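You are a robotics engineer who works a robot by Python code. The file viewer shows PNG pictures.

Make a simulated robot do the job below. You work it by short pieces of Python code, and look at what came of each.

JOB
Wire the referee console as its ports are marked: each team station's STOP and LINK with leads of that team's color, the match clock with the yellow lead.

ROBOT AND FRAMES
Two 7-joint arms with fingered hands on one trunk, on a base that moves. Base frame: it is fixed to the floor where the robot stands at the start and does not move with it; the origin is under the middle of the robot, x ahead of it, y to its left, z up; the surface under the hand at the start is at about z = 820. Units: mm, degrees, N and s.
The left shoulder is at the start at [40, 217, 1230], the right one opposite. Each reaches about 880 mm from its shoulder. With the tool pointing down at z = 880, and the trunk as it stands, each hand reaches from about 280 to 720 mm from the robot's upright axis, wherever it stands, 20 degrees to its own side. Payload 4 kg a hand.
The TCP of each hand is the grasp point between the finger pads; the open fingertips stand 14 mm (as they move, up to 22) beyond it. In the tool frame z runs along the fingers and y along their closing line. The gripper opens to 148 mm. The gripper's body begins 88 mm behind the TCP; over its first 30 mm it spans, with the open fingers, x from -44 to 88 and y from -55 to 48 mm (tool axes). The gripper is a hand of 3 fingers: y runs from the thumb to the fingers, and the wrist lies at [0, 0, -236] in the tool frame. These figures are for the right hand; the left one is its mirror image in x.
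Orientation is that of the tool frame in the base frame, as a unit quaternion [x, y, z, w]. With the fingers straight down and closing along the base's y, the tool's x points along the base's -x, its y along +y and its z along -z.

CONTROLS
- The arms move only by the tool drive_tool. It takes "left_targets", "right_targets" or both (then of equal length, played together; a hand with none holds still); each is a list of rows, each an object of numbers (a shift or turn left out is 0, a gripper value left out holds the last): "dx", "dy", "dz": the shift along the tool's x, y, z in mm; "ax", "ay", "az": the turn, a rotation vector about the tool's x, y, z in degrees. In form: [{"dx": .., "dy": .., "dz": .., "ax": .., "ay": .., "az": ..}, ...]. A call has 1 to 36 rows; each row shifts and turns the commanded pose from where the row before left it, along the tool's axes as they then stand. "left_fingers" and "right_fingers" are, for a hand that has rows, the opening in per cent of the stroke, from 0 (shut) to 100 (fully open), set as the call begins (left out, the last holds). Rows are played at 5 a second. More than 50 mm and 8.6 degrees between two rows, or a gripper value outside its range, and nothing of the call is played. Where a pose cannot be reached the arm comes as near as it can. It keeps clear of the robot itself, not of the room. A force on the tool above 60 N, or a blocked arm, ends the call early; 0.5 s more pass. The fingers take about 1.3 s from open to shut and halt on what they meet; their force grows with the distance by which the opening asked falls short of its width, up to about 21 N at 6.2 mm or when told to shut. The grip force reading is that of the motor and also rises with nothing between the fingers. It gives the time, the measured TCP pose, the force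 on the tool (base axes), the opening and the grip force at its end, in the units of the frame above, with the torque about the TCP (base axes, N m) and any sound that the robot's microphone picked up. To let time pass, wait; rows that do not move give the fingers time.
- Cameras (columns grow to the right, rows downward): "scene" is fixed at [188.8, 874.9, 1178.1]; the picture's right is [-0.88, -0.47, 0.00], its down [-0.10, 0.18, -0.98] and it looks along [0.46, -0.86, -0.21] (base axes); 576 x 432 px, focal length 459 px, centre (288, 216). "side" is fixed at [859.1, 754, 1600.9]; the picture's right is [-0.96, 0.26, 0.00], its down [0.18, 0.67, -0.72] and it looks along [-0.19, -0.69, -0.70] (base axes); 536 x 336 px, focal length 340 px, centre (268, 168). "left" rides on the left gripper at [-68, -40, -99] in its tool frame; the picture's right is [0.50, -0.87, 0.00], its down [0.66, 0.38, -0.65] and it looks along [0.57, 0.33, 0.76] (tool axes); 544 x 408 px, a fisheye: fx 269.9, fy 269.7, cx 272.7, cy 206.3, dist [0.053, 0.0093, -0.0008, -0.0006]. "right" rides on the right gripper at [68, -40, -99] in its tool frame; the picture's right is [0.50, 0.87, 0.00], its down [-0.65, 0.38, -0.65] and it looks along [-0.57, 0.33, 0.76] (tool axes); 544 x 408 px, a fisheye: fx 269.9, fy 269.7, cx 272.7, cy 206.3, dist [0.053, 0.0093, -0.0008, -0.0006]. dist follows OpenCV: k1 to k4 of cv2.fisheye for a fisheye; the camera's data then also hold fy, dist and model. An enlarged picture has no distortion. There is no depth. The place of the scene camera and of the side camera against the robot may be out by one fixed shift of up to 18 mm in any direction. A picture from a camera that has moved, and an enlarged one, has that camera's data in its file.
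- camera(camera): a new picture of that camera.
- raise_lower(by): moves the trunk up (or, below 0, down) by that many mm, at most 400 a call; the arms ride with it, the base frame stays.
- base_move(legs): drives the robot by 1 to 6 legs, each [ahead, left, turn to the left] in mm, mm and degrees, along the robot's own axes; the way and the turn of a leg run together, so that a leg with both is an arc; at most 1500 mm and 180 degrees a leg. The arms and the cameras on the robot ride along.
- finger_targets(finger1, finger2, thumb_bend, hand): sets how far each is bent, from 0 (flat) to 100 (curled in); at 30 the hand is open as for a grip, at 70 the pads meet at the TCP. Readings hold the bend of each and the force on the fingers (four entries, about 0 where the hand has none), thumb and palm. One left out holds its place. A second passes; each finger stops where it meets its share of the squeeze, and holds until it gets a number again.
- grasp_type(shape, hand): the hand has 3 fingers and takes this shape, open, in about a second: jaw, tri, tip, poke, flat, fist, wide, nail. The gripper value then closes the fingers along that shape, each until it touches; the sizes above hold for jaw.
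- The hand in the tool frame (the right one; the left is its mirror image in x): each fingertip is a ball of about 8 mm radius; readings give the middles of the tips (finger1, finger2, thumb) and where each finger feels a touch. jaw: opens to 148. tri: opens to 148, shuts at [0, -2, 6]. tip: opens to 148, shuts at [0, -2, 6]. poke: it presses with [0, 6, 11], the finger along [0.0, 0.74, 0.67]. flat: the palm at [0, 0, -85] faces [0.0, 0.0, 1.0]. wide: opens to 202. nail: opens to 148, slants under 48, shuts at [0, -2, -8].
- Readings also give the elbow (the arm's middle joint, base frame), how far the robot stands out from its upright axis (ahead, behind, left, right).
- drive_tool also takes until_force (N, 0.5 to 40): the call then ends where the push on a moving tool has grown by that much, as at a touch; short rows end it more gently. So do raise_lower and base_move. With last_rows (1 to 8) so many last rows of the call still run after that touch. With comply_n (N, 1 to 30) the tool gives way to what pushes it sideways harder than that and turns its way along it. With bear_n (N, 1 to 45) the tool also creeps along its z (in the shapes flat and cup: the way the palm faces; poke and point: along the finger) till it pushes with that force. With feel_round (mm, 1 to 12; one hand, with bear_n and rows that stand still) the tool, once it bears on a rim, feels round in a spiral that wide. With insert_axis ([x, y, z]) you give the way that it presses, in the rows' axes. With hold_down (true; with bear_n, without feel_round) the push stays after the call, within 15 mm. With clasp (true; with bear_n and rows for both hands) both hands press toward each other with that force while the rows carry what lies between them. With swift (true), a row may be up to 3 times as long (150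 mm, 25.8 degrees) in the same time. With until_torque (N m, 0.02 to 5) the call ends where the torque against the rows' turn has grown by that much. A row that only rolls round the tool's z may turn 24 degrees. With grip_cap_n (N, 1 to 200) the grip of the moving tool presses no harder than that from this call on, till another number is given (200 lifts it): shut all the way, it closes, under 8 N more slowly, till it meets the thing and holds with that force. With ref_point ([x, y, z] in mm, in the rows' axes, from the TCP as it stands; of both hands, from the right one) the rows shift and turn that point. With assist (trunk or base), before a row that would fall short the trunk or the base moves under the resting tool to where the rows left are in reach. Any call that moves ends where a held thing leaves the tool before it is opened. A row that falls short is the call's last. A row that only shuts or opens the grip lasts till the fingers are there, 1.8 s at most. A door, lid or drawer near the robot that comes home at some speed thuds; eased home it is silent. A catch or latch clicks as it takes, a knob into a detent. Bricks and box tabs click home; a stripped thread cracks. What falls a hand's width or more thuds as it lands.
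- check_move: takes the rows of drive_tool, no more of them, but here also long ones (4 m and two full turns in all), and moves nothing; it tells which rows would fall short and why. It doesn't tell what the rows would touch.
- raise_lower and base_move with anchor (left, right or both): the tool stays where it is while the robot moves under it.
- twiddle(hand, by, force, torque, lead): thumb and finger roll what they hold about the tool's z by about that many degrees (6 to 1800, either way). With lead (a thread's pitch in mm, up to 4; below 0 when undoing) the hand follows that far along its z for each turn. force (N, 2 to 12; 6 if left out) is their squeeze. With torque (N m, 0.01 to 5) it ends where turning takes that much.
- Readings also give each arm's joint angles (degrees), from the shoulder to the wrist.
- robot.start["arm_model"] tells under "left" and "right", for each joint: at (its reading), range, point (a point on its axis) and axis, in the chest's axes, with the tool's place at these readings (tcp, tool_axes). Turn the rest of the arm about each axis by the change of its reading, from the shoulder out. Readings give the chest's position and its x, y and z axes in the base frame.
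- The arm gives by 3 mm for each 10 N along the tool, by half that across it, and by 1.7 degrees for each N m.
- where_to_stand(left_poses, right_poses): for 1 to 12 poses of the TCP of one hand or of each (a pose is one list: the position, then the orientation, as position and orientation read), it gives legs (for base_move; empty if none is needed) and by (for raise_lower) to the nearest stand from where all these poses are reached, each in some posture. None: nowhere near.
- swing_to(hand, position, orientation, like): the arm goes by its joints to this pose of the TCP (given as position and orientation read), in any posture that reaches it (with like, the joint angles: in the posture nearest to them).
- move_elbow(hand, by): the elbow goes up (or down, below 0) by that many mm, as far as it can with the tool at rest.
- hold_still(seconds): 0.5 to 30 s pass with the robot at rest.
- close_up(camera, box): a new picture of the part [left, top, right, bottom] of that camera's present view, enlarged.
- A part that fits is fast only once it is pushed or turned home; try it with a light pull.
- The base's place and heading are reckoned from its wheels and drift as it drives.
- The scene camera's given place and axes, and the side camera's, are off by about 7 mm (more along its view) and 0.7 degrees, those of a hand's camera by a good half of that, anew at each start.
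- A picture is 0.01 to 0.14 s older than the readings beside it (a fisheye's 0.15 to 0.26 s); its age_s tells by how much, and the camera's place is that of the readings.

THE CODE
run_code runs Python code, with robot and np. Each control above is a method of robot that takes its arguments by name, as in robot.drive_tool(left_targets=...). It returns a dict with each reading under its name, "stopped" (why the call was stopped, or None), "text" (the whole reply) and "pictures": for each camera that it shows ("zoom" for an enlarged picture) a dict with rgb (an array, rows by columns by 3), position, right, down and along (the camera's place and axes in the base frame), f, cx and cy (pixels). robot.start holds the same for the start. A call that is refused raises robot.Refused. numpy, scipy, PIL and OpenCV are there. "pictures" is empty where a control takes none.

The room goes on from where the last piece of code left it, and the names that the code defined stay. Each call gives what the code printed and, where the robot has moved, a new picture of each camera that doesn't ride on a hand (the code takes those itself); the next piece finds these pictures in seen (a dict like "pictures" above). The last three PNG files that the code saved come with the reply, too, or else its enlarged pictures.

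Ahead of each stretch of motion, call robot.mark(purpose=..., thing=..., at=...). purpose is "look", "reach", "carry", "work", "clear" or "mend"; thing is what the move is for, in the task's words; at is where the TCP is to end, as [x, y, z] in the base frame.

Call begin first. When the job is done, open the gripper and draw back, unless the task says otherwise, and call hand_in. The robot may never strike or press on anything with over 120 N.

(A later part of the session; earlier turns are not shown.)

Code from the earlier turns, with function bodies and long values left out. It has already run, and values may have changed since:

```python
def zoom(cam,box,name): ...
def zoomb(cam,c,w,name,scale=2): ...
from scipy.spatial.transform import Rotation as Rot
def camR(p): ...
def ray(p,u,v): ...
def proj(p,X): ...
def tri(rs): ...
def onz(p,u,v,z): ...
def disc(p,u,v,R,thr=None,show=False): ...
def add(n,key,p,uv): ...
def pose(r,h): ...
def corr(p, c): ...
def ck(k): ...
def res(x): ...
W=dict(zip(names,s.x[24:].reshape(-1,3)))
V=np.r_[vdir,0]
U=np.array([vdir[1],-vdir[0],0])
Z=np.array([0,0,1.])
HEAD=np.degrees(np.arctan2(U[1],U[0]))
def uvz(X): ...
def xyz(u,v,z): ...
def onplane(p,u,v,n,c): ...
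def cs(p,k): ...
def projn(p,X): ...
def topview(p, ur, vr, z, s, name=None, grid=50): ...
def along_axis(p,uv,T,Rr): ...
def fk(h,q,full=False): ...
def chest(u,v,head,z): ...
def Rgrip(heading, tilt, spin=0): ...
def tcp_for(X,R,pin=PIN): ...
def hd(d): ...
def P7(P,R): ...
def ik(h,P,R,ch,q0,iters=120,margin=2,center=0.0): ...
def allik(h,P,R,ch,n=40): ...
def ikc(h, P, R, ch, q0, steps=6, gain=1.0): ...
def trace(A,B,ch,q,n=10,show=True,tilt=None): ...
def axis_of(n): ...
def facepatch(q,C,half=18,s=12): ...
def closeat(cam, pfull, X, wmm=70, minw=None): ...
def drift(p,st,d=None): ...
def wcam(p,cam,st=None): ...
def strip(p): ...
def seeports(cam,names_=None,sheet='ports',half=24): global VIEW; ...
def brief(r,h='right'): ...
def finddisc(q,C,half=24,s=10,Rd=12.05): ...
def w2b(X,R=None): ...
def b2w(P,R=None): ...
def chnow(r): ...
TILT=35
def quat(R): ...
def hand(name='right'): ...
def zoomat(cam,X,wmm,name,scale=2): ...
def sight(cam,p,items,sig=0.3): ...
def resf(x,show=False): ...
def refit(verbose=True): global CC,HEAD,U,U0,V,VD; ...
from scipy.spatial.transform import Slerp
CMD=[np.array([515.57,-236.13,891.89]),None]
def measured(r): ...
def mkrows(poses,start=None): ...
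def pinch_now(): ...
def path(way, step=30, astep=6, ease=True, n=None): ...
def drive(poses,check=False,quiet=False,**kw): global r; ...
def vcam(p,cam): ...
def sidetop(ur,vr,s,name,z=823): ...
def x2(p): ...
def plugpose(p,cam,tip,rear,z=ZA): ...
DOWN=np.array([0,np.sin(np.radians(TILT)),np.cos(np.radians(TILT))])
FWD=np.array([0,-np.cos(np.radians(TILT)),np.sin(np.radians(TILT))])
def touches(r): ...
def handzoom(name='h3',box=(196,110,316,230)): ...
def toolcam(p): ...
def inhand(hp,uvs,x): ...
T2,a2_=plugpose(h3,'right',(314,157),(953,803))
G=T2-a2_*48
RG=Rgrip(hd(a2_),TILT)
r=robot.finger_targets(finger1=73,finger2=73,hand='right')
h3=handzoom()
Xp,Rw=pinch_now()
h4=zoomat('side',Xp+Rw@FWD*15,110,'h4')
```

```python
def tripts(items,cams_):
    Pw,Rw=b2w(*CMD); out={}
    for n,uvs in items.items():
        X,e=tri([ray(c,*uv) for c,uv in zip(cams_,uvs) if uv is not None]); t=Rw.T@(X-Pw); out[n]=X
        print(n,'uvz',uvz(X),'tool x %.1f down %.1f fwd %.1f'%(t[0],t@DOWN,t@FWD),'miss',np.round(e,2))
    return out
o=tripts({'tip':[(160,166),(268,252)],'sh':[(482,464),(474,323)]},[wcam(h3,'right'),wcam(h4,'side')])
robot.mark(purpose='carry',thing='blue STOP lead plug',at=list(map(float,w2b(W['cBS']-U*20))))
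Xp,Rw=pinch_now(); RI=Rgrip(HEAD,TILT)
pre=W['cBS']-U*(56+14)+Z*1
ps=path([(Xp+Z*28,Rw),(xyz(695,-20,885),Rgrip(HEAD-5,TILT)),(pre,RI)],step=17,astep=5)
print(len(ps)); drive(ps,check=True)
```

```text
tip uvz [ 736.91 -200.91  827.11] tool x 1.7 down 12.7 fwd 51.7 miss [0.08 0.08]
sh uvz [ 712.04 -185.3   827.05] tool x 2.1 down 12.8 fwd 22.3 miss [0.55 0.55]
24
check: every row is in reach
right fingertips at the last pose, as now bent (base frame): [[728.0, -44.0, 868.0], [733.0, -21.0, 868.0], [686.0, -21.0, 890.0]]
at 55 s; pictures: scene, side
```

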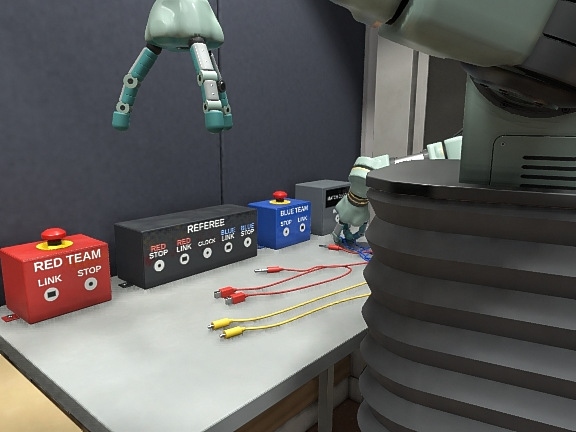

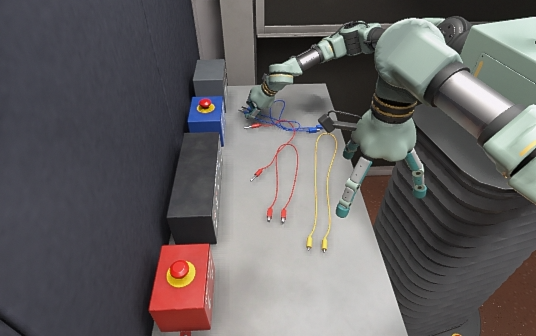

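```python
pre=W['cBS']-U*(55.4+12)+Z*2.9+V*1.7
ps=path([(Xp+Z*25+V*8,Rw),(xyz(697,-30,872),Rgrip(HEAD-8,TILT)),(pre,RI)],step=26,astep=5)
print(len(ps)); drive(ps); touches(r)
def look3(port,w=70):
    global hz,sz,cz
    C=W[port]-U*14
    hz=handzoom('hz',(166,80,316,230)); sz=zoomat('side',C,w+20,'sz'); cz=zoomat('scene',C,w+20,'cz')
look3('cBS')
```

```text
15
t 58.1 stop None P [732.7 -30.  876.7] uvz [721.38 131.74 876.7 ] F [0.1, 0.3, -0.1] T [0.0, 0.02, 0.01] q [  61.   56.  -79.  104. -164.   78.   49.] base [143.7, 308.8, 1.0]
   bend [67.0, 68.0, 100.0] ff [6.0, 5.7, 0.0, 0.1, 0.0, 0.0] tips [[12.5, 3.3, 6.3], [-10.8, 3.1, 5.4], [0.1, 28.4, -38.2]] grip 5.3
   > right_touch: [[7.7, 4.3, 8.1], [-5.2, 5.2, 8.2], -]
   > right joints allow a turn about the tool's z of: [120.0, -270.0]
   pinch uvz [717.04 119.77 866.5 ] meas-cmd [ 0.09 -1.07  0.33] rot [ 0.08  0.27 -0.11]
   touch x 7.7 down 9.1 fwd 1.1
   touch x -5.2 down 9.7 fwd 0.4
at 58 s; pictures: scene, side, hz.png, sz.png, cz.png
```

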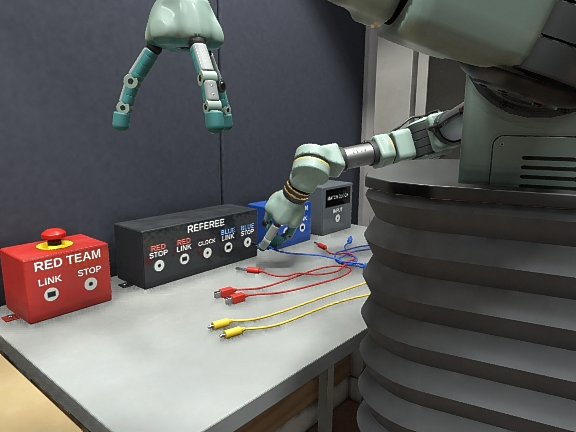

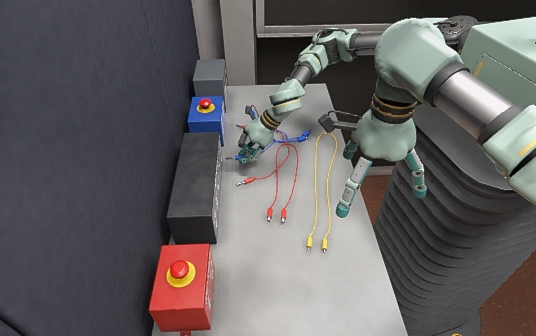

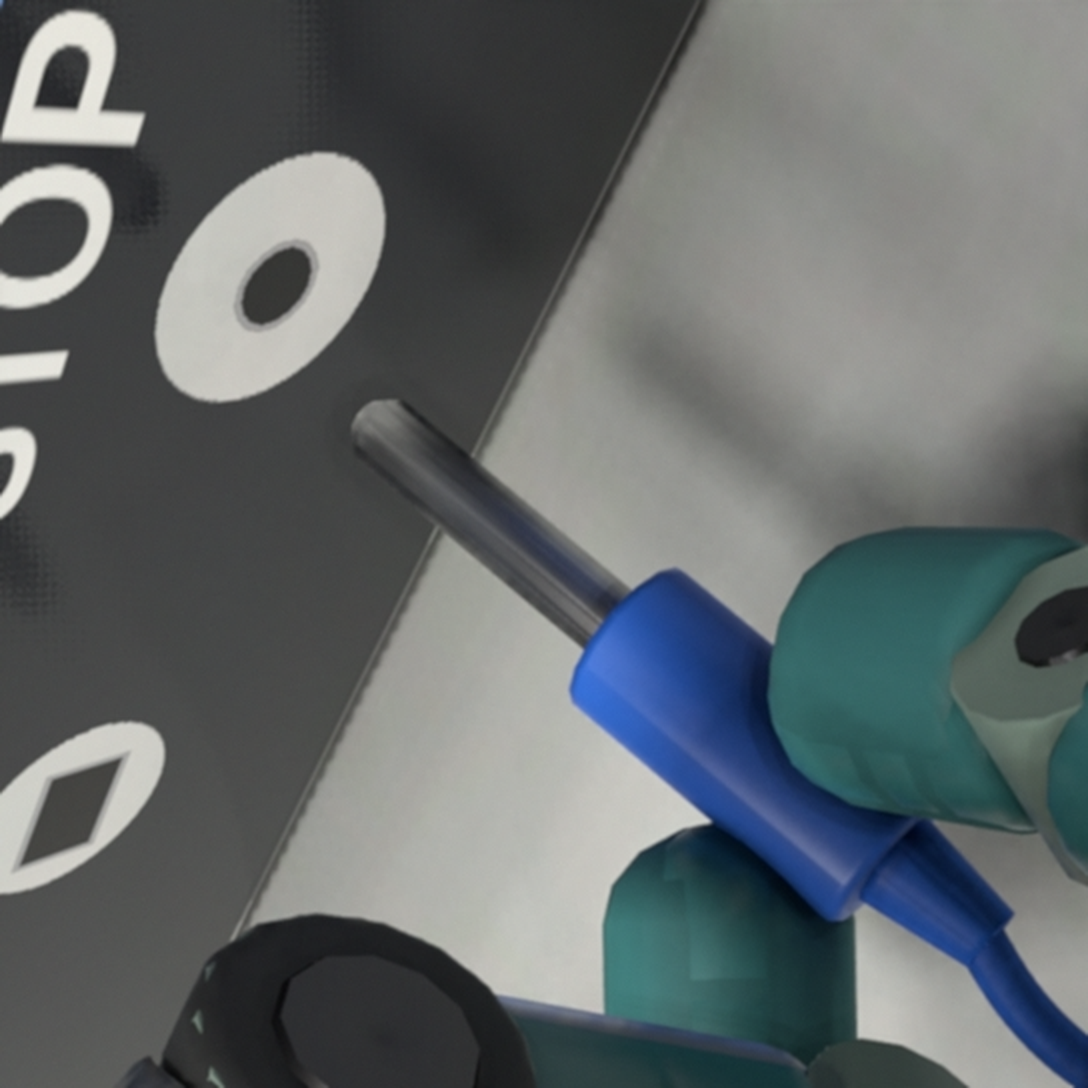

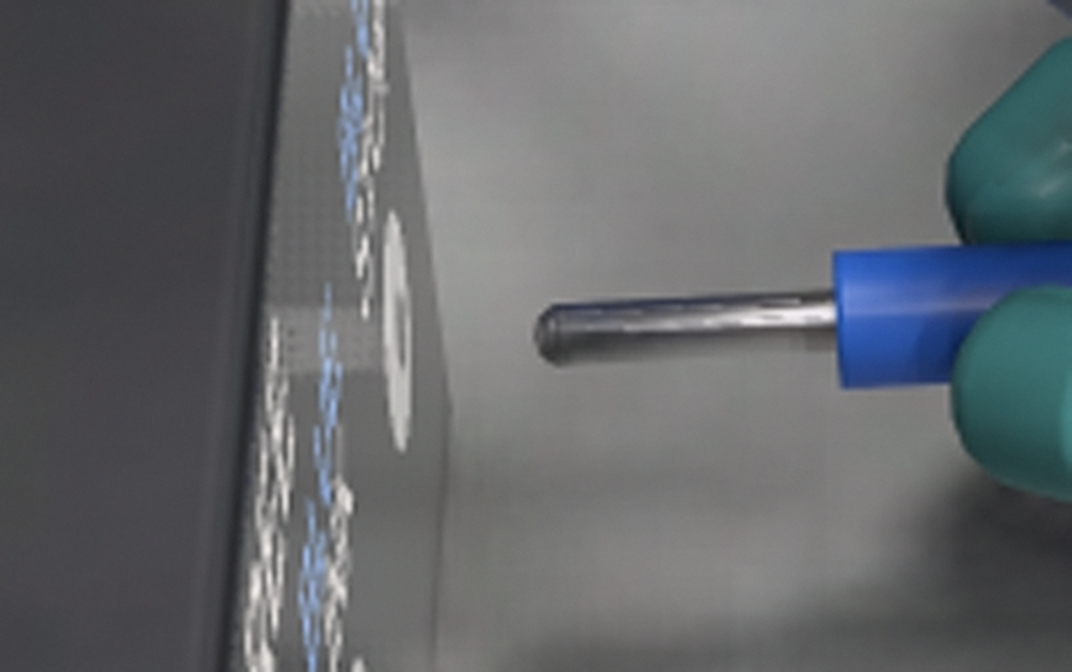

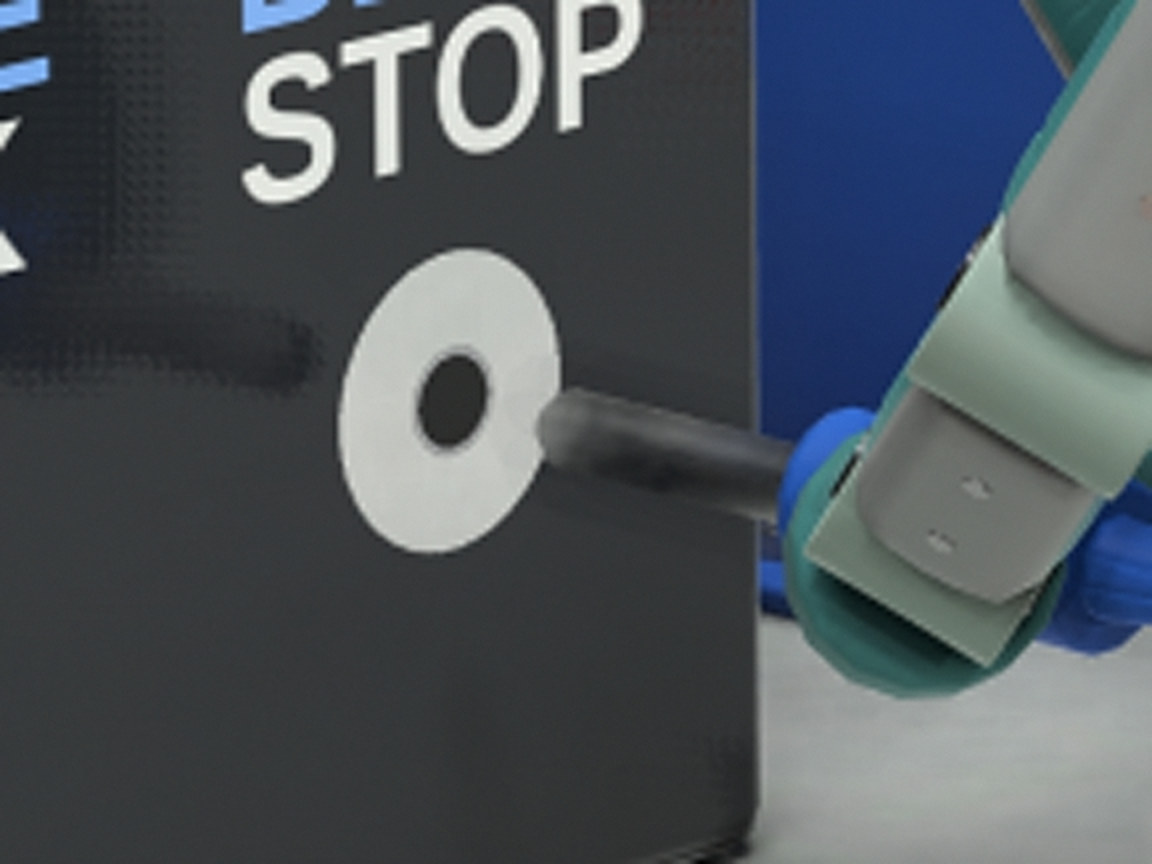

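```python
def anchored(p,cam,port,uv):
    q=wcam(p,cam); o,d=ray(q,*uv); e=W[port]-o; off=e-d*(e@d); q=dict(q); q['position']=q['position']+off
    print('  ',cam,'port residual',uvz(off)); return q
def align(port,views):
    # views: (picture, camera, port px, tip px, px further back on the axis)
    cs_=[anchored(p,c,port,pu) if pu is not None else wcam(p,c) for p,c,pu,_,_ in views]
    T,e=tri([ray(q,*v[3]) for q,v in zip(cs_,views)])
    N=[]
    for q,v in zip(cs_,views):
        n=np.cross(ray(q,*v[3])[1],ray(q,*v[4])[1]); N.append(n/np.linalg.norm(n))
    s=np.linalg.svd(np.array(N)); a=s[2][-1]; a*=np.sign(a@U)
    Pw,Rw=b2w(*CMD); t=Rw.T@(T-Pw)
    print('tip-port',uvz(T-W[port]),'miss',np.round(e,2),'yaw %.1f pitch %.1f'%(hd(a)-HEAD,np.degrees(np.arcsin(a[2]))),'plane miss',np.degrees(np.array(N)@a),'| tool x %.1f down %.1f fwd %.1f'%(t[0],t@DOWN,t@FWD))
    return T,a
T,a=align('cBS',[(hz,'right',(277,286),(361,412),(993,937)),(sz,'side',(398,332),(535,336),(837,320)),(cz,'scene',(453,400),(545,421),(785,479))])
```

```text
right port residual [-1.36  1.41 -0.22]
   side port residual [ 0.18  0.5  -0.52]
   scene port residual [0.13 0.13 0.03]
tip-port [-13.42   2.75   1.4 ] miss [0.32 0.44 0.26] yaw 2.8 pitch 0.6 plane miss [-0.08  0.22 -0.22] | tool x -1.1 down 11.4 fwd 50.3
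at 58 s; pictures: none, as the robot has not moved
```

```python
def aim(T,a,roll=None):
    global TT,RA
    Pw,Rw=b2w(*CMD); TT=Rw.T@(T-Pw)
    c=np.cross(a,U); Rc=Rot.from_rotvec(c/np.linalg.norm(c)*np.arcsin(np.linalg.norm(c))).as_matrix()
    if roll: Rc=Rot.from_rotvec(U*np.radians(roll)).as_matrix()@Rc
    RA=Rc@Rw
def at_depth(port,d,dv=0,dz=0): return w2b(W[port]+U*d+V*dv+Z*dz-RA@TT,RA)
def blend(p0,p1,ts):
    S=Slerp([0,1],Rot.from_matrix([p0[1],p1[1]])); return [(p0[0]*(1-t)+p1[0]*t,S(t).as_matrix()) for t in ts]
aim(T,a)
robot.mark(purpose='work',thing='blue STOP plug into the console BLUE STOP port',at=list(map(float,at_depth('cBS',30)[0])))
ps=blend(CMD,at_depth('cBS',-5),[.35,.7,1])+[at_depth('cBS',d) for d in (-3,-1.5,0,1.5,3,5,7.5,10.5,14,17)]
drive(ps,check=True)
drive(ps,until_force=3.5); touches(r); look3('cBS')
```

```text
check: every row is in reach
right fingertips at the last pose, as now bent (base frame): [[760.0, -50.0, 869.0], [765.0, -26.0, 868.0], [719.0, -25.0, 891.0]]
t 61.6 stop stopped in row 13 (right hand): the force on the tool changed by as much as was asked; the commanded pose now lies on the row's line, as far along as the tool got P [756.2 -35.5 873.9] uvz [745.52 131.53 873.9 ] F [-0.4, -0.6, 1.4] T [0.01, 0.01, -0.01] q [  62.   53.  -78.   97. -163.   78.   48.] base [143.8, 308.8, 1.0]
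   bend [67.0, 68.0, 100.0] ff [5.8, 5.3, 0.0, 0.0, 0.0, 0.0] tips [[13.1, 4.2, 5.8], [-11.3, 4.7, 5.5], [0.1, 28.4, -38.2]] grip 5.3
   > right_touch: [[8.2, 4.7, 8.6], [-4.2, 5.0, 7.6], -]
   > right joints allow a turn about the tool's z of: [130.0, -260.0]
   > stopped in row 13 (right hand): the force on the tool changed by as much as was asked; the commanded pose now lies on the row's line, as far along as the tool got
   pinch uvz [741.49 120.15 863.97] meas-cmd [-5.76  0.69 -1.36] rot [ 0.17 -0.24 -0.02]
   touch x 8.2 down 9.7 fwd 1.1
   touch x -4.2 down 9.1 fwd 0.3
at 62 s; pictures: scene, side, hz.png, sz.png, cz.png
```

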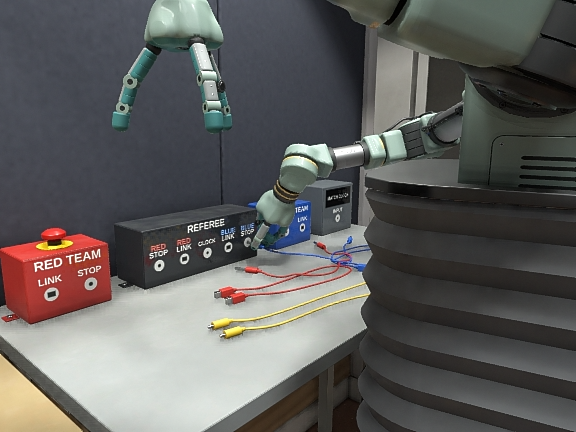

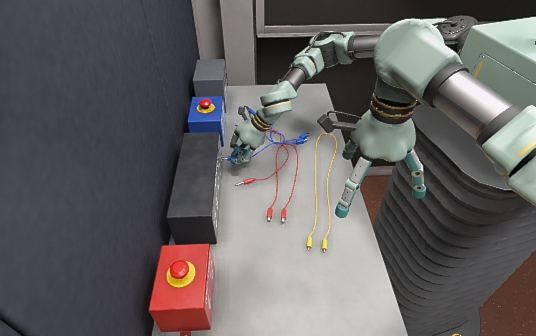

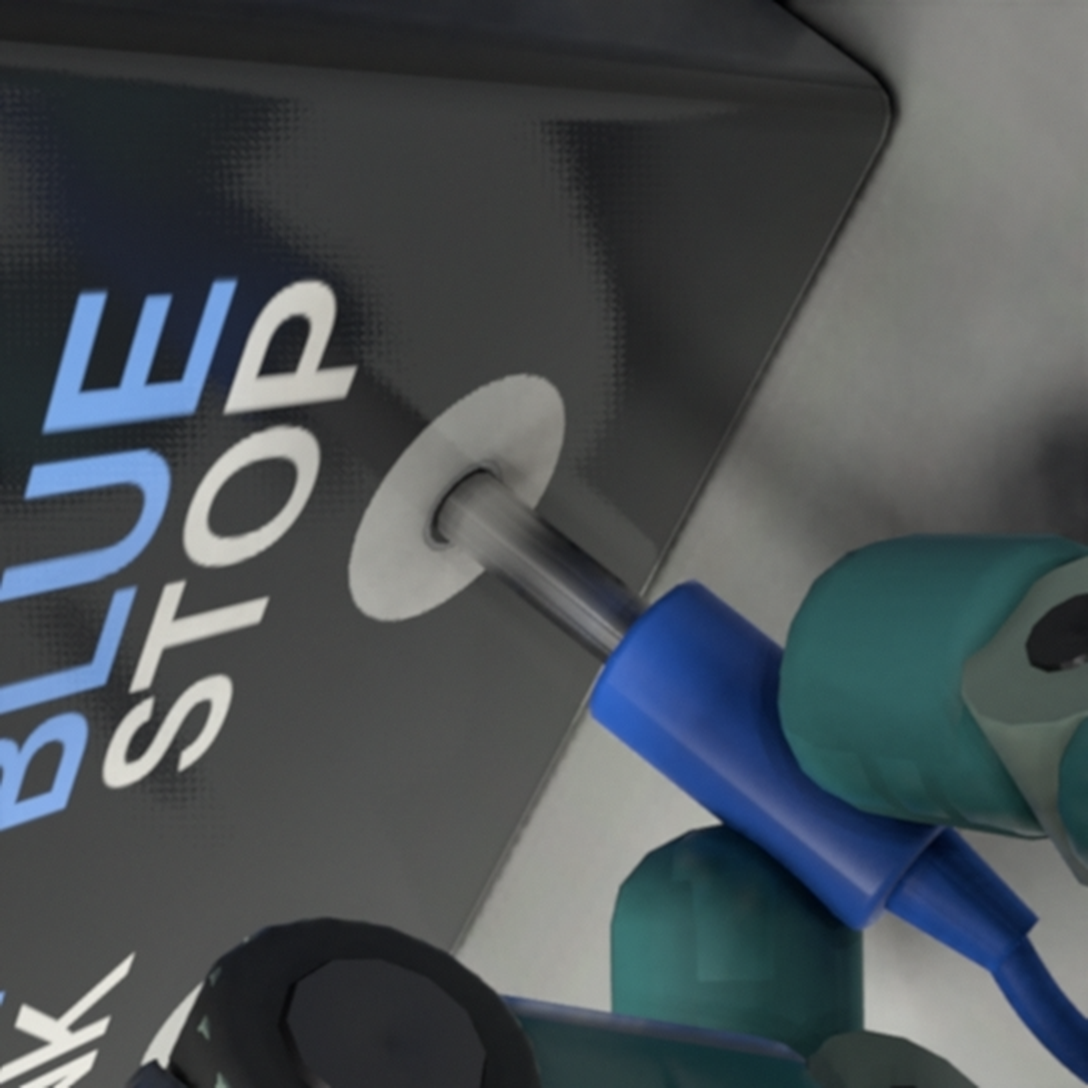

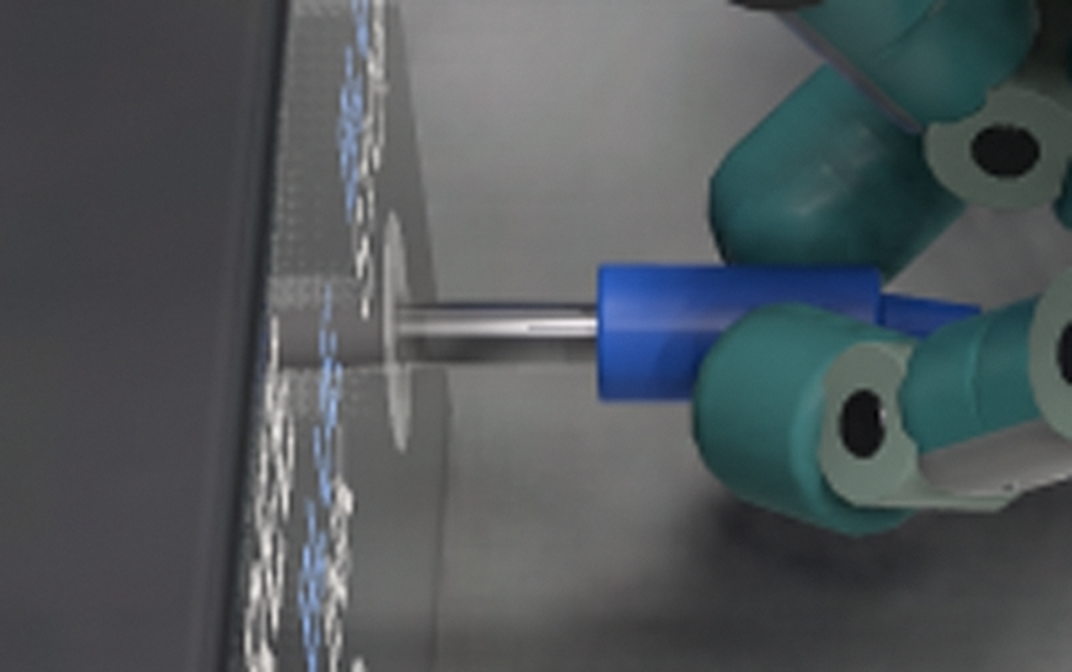

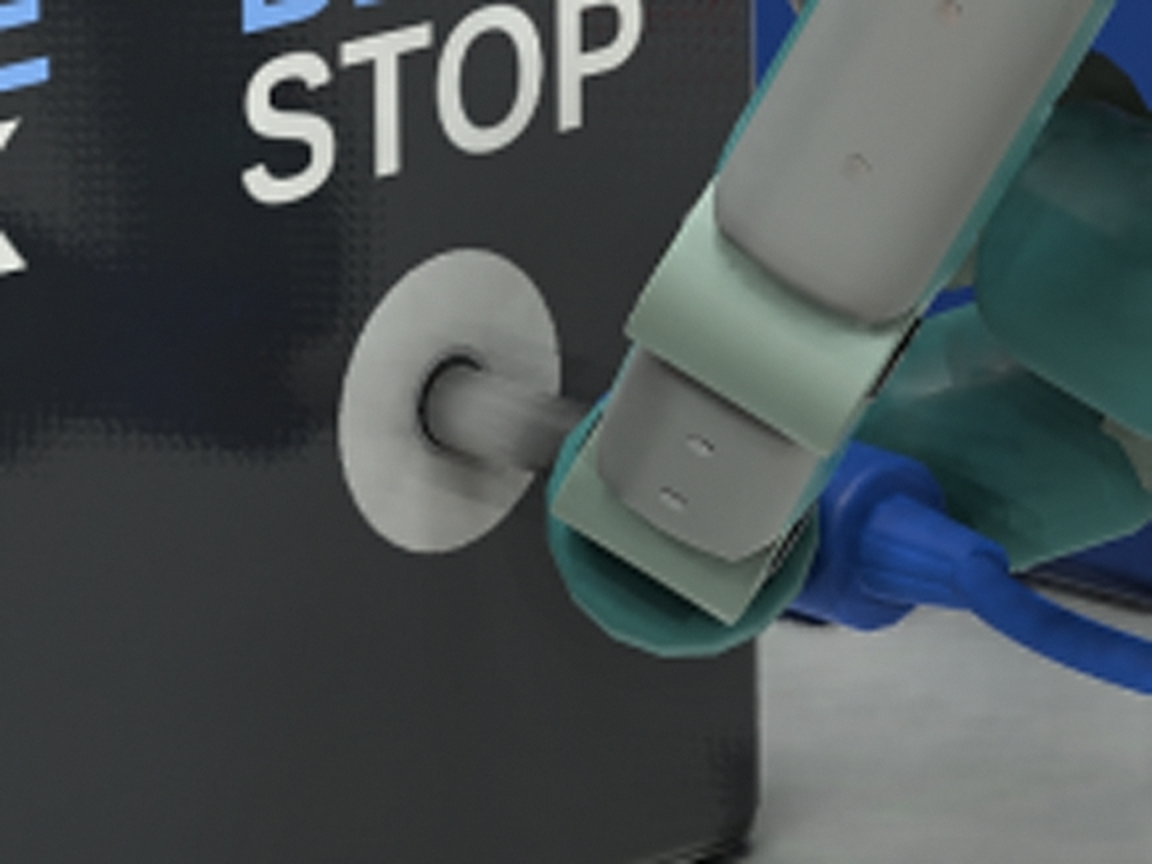

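```python
T,a=align('cBS',[(hz,'right',(462,508),(464,509),(1015,945)),(sz,'side',(398,332),(398,333),(980,333)),(cz,'scene',(453,400),(455,406),(975,572))])
def rel(depth):
    # take the plug as 'depth' mm in: sets the tip's place in the tool
    global TT,RA
    Pw,Rw=b2w(*CMD); RA=Rw; TT=Rw.T@(W[PORT]+U*depth-Pw)
PORT='cBS'; rel(10)
```

```text
right port residual [-0.1   0.49  0.23]
   side port residual [ 0.18  0.5  -0.52]
   scene port residual [0.13 0.13 0.03]
tip-port [-0.07 -0.02 -0.31] miss [0.13 0.15 0.19] yaw 0.3 pitch 2.7 plane miss [-0.01  0.04 -0.04] | tool x -1.0 down 10.6 fwd 38.9
at 62 s; pictures: none, as the robot has not moved
```

```python
aim(T+a*10,a)
ps=blend(CMD,at_depth('cBS',11),[1])+[at_depth('cBS',d) for d in (13,15.5,18,20.5,23,25.5,28,30,32,34)]
drive(ps,until_force=7); touches(r); look3('cBS')
```

```text
t 63.7 stop stopped in row 8 (right hand): the force on the tool changed by as much as was asked; the commanded pose now lies on the row's line, as far along as the tool got P [766.9 -37.  878.2] uvz [756.29 132.42 878.2 ] F [-0.9, -0.4, 1.3] T [0.01, 0.0, -0.01] q [  64.   51.  -78.   93. -158.   79.   43.] base [143.8, 308.8, 1.0]
   bend [68.0, 69.0, 100.0] ff [5.9, 5.7, 0.0, 0.1, 0.1, 0.1] tips [[10.8, 4.2, 5.5], [-8.5, 4.7, 5.4], [0.1, 28.4, -38.2]] grip 5.8
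   > right_touch: [[7.2, 6.0, 10.2], [-5.5, 6.7, 10.7], -]
   > right joints allow a turn about the tool's z of: [140.0, -260.0]
   > stopped in row 8 (right hand): the force on the tool changed by as much as was asked; the commanded pose now lies on the row's line, as far along as the tool got
   pinch uvz [750.79 121.13 867.78] meas-cmd [-14.26   3.92   1.45] rot [-0.01  0.56 -0.16]
   touch x 7.2 down 11.8 fwd 0.9
   touch x -5.5 down 12.6 fwd 0.6
at 64 s; pictures: scene, side, hz.png, sz.png, cz.png
```

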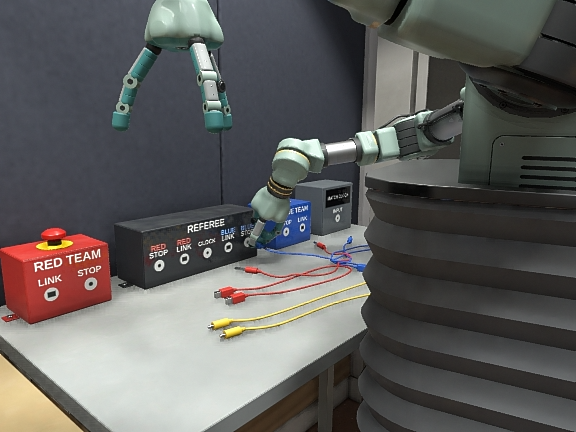

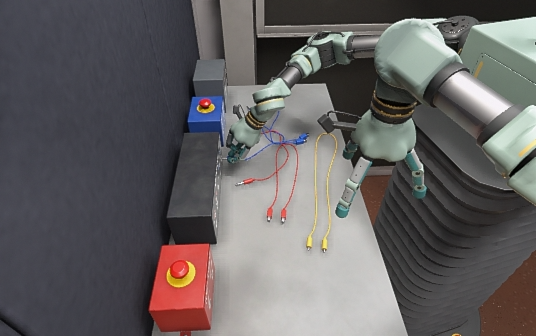

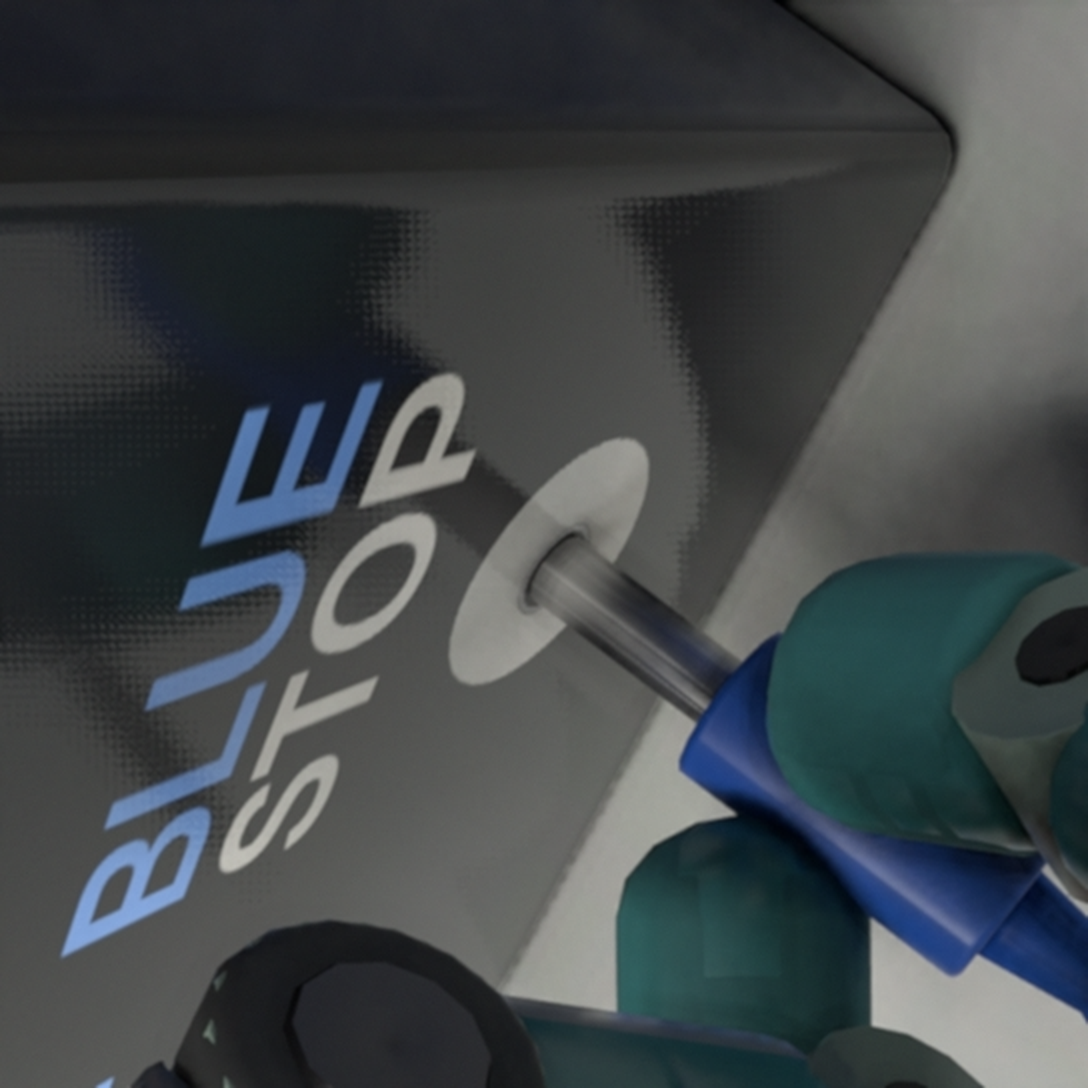

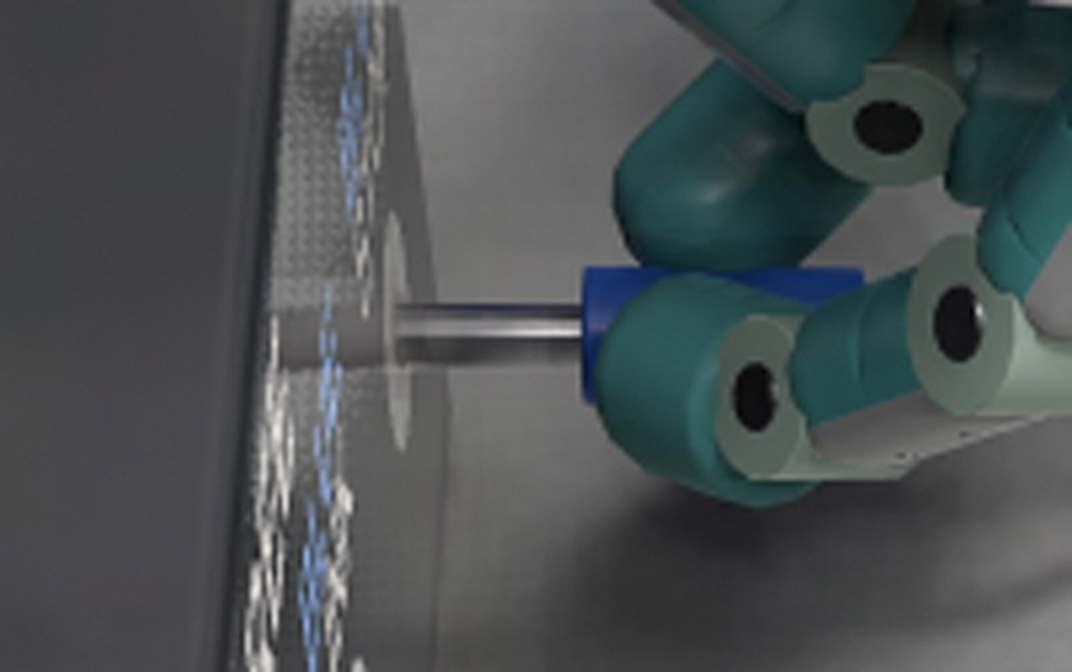

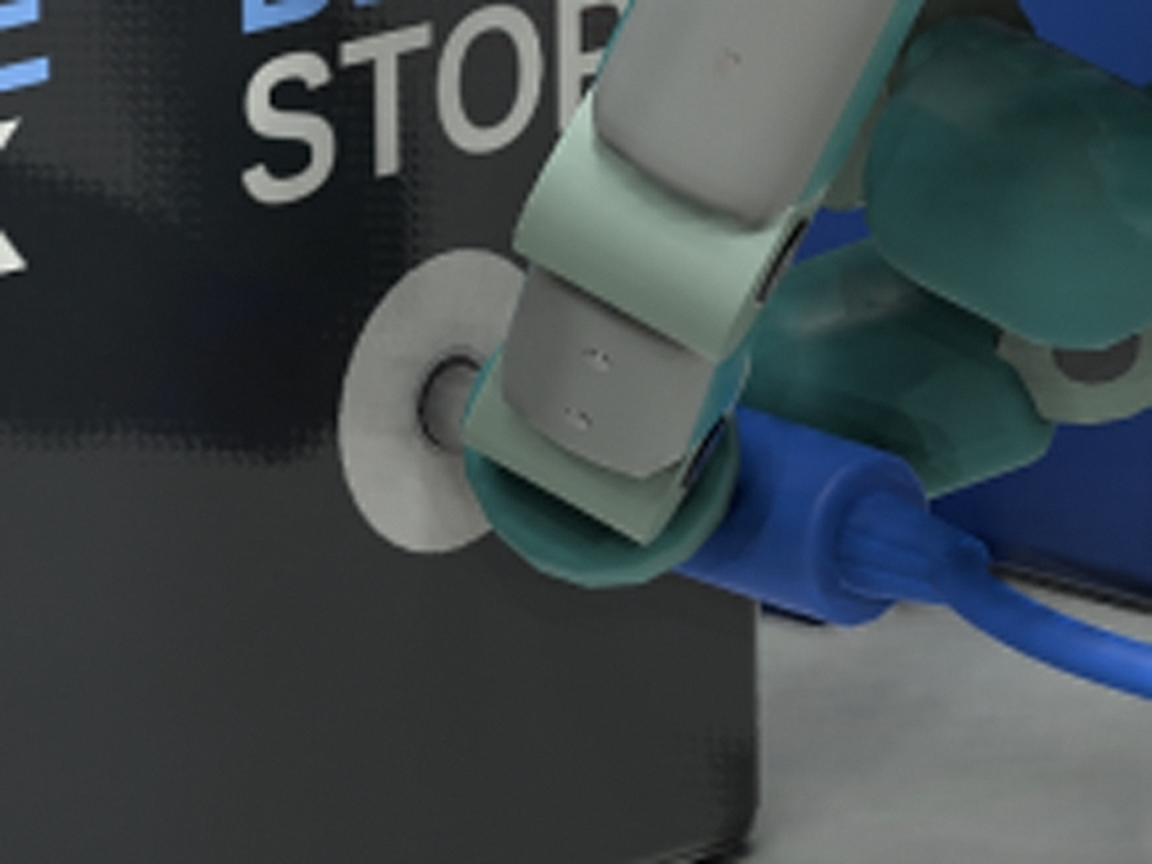

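```python
robot.mark(purpose='mend',thing='blue STOP plug in the console port',at=list(map(float,w2b(xyz(745,120.5,871.3)))))
r=robot.finger_targets(finger1=62,finger2=62,hand='right'); brief(r)
RI=Rgrip(HEAD,TILT)
def tcp_at(port,du,dz,dv=0,R=None):
    R=RI if R is None else R
    return w2b(W[port]+U*du+V*dv+Z*dz,R)
ps=blend(CMD,tcp_at('cBS',-39,8.0),[.3,.7,1]); drive(ps)
look3('cBS')
```

```text
t 64.9 stop None P [767.3 -38.2 877.9] uvz [756.94 131.34 877.9 ] F [-0.4, 0.1, -0.1] T [-0.02, -0.03, -0.03] q [  64.   51.  -78.   93. -158.   79.   43.] base [143.7, 308.8, 1.0]
   bend [62.0, 62.0, 100.0] ff [0.1, 0.0, 0.0, 0.0, 0.0, 0.0] tips [[21.3, 11.0, 6.0], [-19.7, 10.7, 6.4], [0.4, 29.3, -38.2]] grip 0.0
t 66.0 stop None P [756.7 -36.9 870.5] uvz [746.31 130.28 870.5 ] F [-1.0, 0.5, -0.7] T [-0.01, 0.0, 0.0] q [  61.   54.  -78.   97. -162.   75.   46.] base [143.7, 308.8, 1.0]
   bend [62.0, 62.0, 100.0] ff [0.0, 0.0, 0.0, 0.0, 0.0, 0.0] tips [[19.7, 10.7, 6.0], [-19.7, 10.7, 6.4], [0.4, 29.3, -38.2]] grip 0.0
   > right joints allow a turn about the tool's z of: [130.0, -260.0]
   pinch uvz [742.37 118.95 860.66] meas-cmd [ 0.76 -0.3  -0.66] rot [-0.16 -0.38  0.03]
at 66 s; pictures: scene, side, hz.png, sz.png, cz.png
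```

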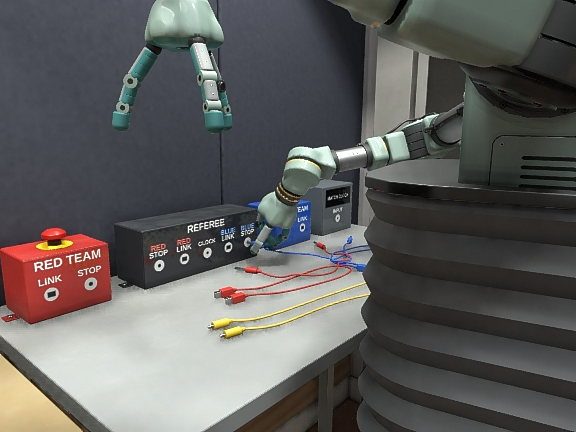

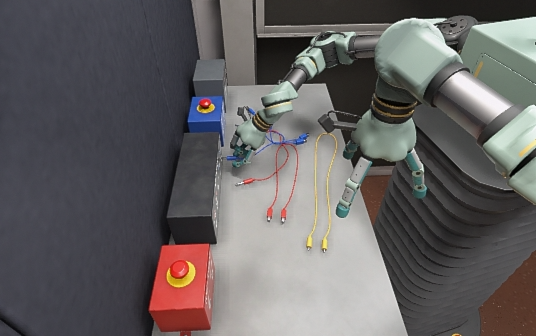

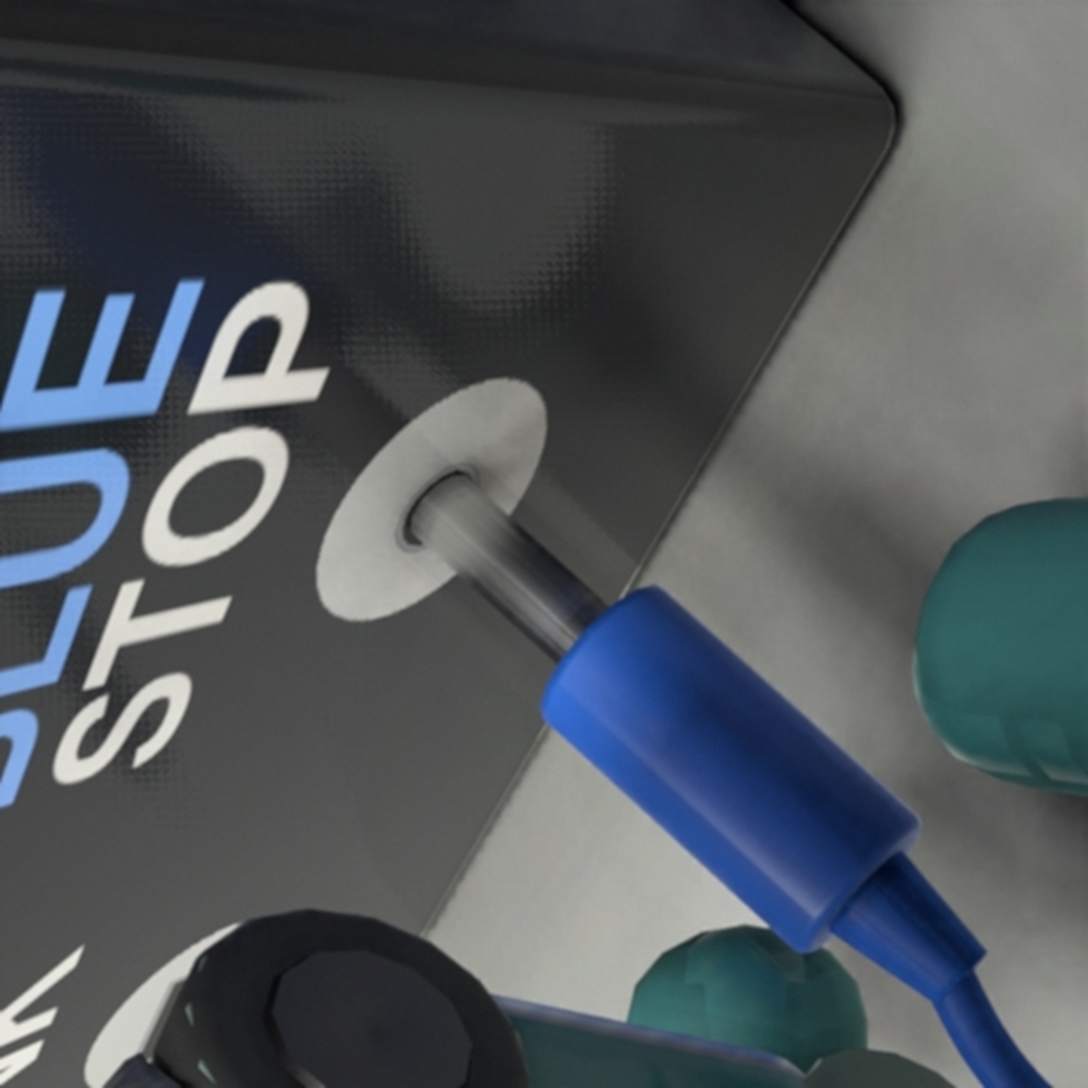

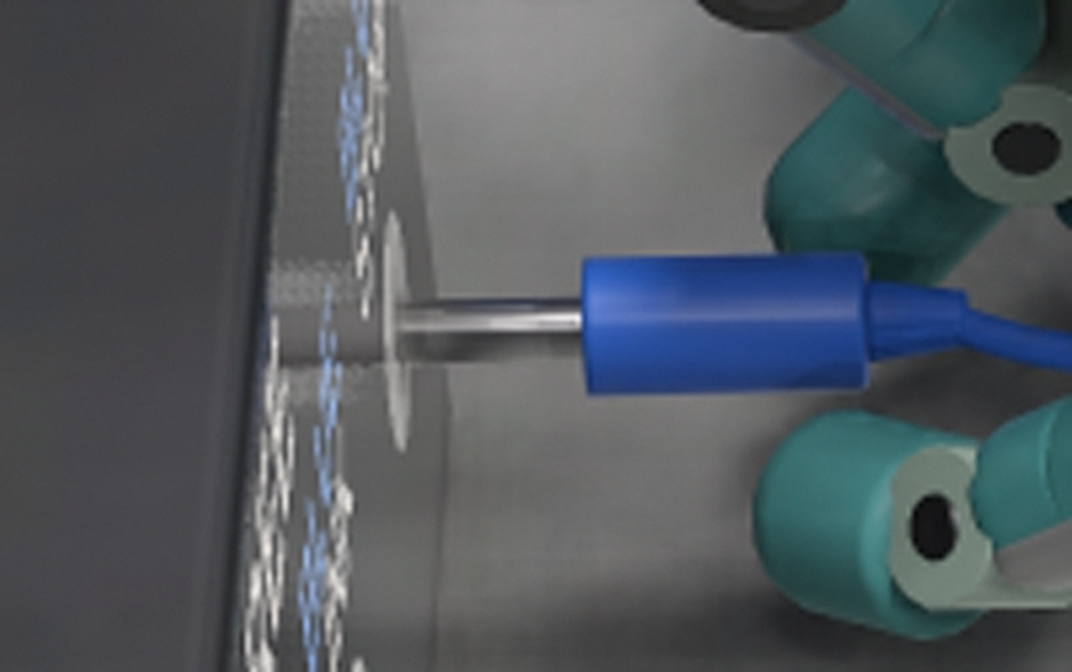

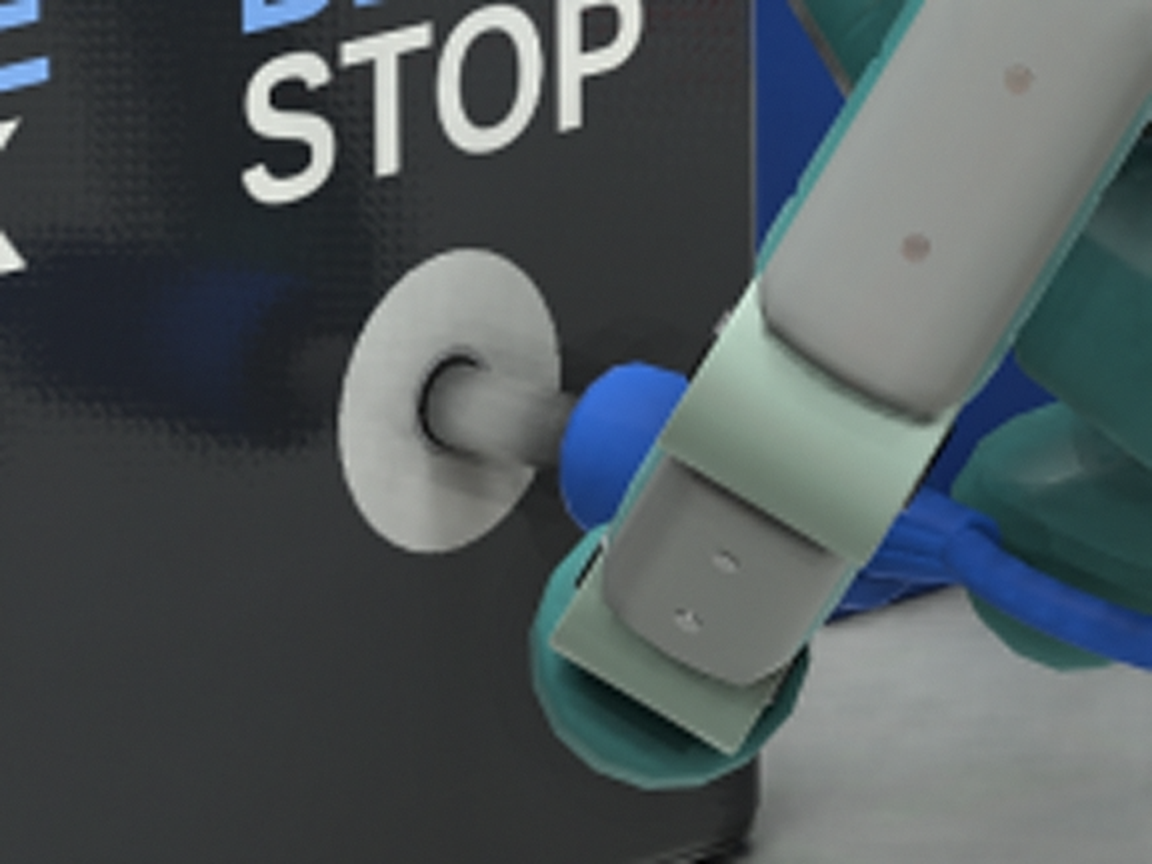

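```python
T,a=align('cBS',[(hz,'right',(437,508),(438,508),(962,977)),(sz,'side',(398,332),(398,331),(965,316)),(cz,'scene',(453,400),(455,404),(968,548))])
robot.mark(purpose='work',thing='blue STOP plug into the console BLUE STOP port',at=list(map(float,tcp_at('cBS',-30,9)[0])))
drive(blend(CMD,tcp_at('cBS',-53.5,8.8,-0.3),[.25,.7,1]))
r=robot.finger_targets(finger1=70,finger2=70,hand='right'); brief(r); touches(r)
def F(r):
    f=np.array(r.get('right_mean force',r['right_ft_force'])); print('   force u,v,z',uvz(f))
look3('cBS')
```

```text
right port residual [-1.03 -0.03 -0.63]
   side port residual [ 0.18  0.5  -0.52]
   scene port residual [0.13 0.13 0.03]
tip-port [-0.04 -0.1  -0.15] miss [0.12 0.15 0.19] yaw 0.9 pitch 1.3 plane miss [ 0.01 -0.02  0.02] | tool x 0.1 down 8.2 fwd 39.0
t 67.0 stop None P [742.9 -35.9 873.5] uvz [732.63 128.22 873.5 ] F [-0.2, -0.6, 1.1] T [0.0, 0.0, 0.01] q [  60.   55.  -78.  101. -164.   77.   48.] base [143.7, 308.8, 1.0]
   bend [62.0, 62.0, 100.0] ff [0.0, 0.0, 0.0, 0.0, 0.0, 0.1] tips [[19.7, 10.7, 6.0], [-19.7, 10.7, 6.4], [0.4, 29.3, -38.2]] grip 0.0
   > right joints allow a turn about the tool's z of: [120.0, -270.0]
   pinch uvz [727.73 118.08 863.2 ] meas-cmd [ 0.5  -0.81  1.08] rot [-0.24 -0.42  0.08]
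t 68.3 stop None P [741.2 -36.3 872.4] uvz [731.06 127.46 872.4 ] F [-4.1, -0.9, -0.3] T [-0.02, 0.02, -0.01] q [  60.   55.  -78.  101. -164.   77.   48.] base [143.7, 308.8, 1.0]
   bend [69.0, 69.0, 100.0] ff [6.7, 4.5, 0.0, 0.1, 0.0, 0.0] tips [[8.6, 3.0, 6.9], [-8.8, 3.5, 7.1], [-0.5, 28.1, -38.9]] grip 5.8
   > right_touch: [[3.0, 1.6, 6.7], [-2.7, 3.0, 7.3], -]
   touch x 3.0 down 6.4 fwd 2.5
   touch x -2.7 down 7.7 fwd 1.7
at 68 s; pictures: scene, side, hz.png, sz.png, cz.png
```

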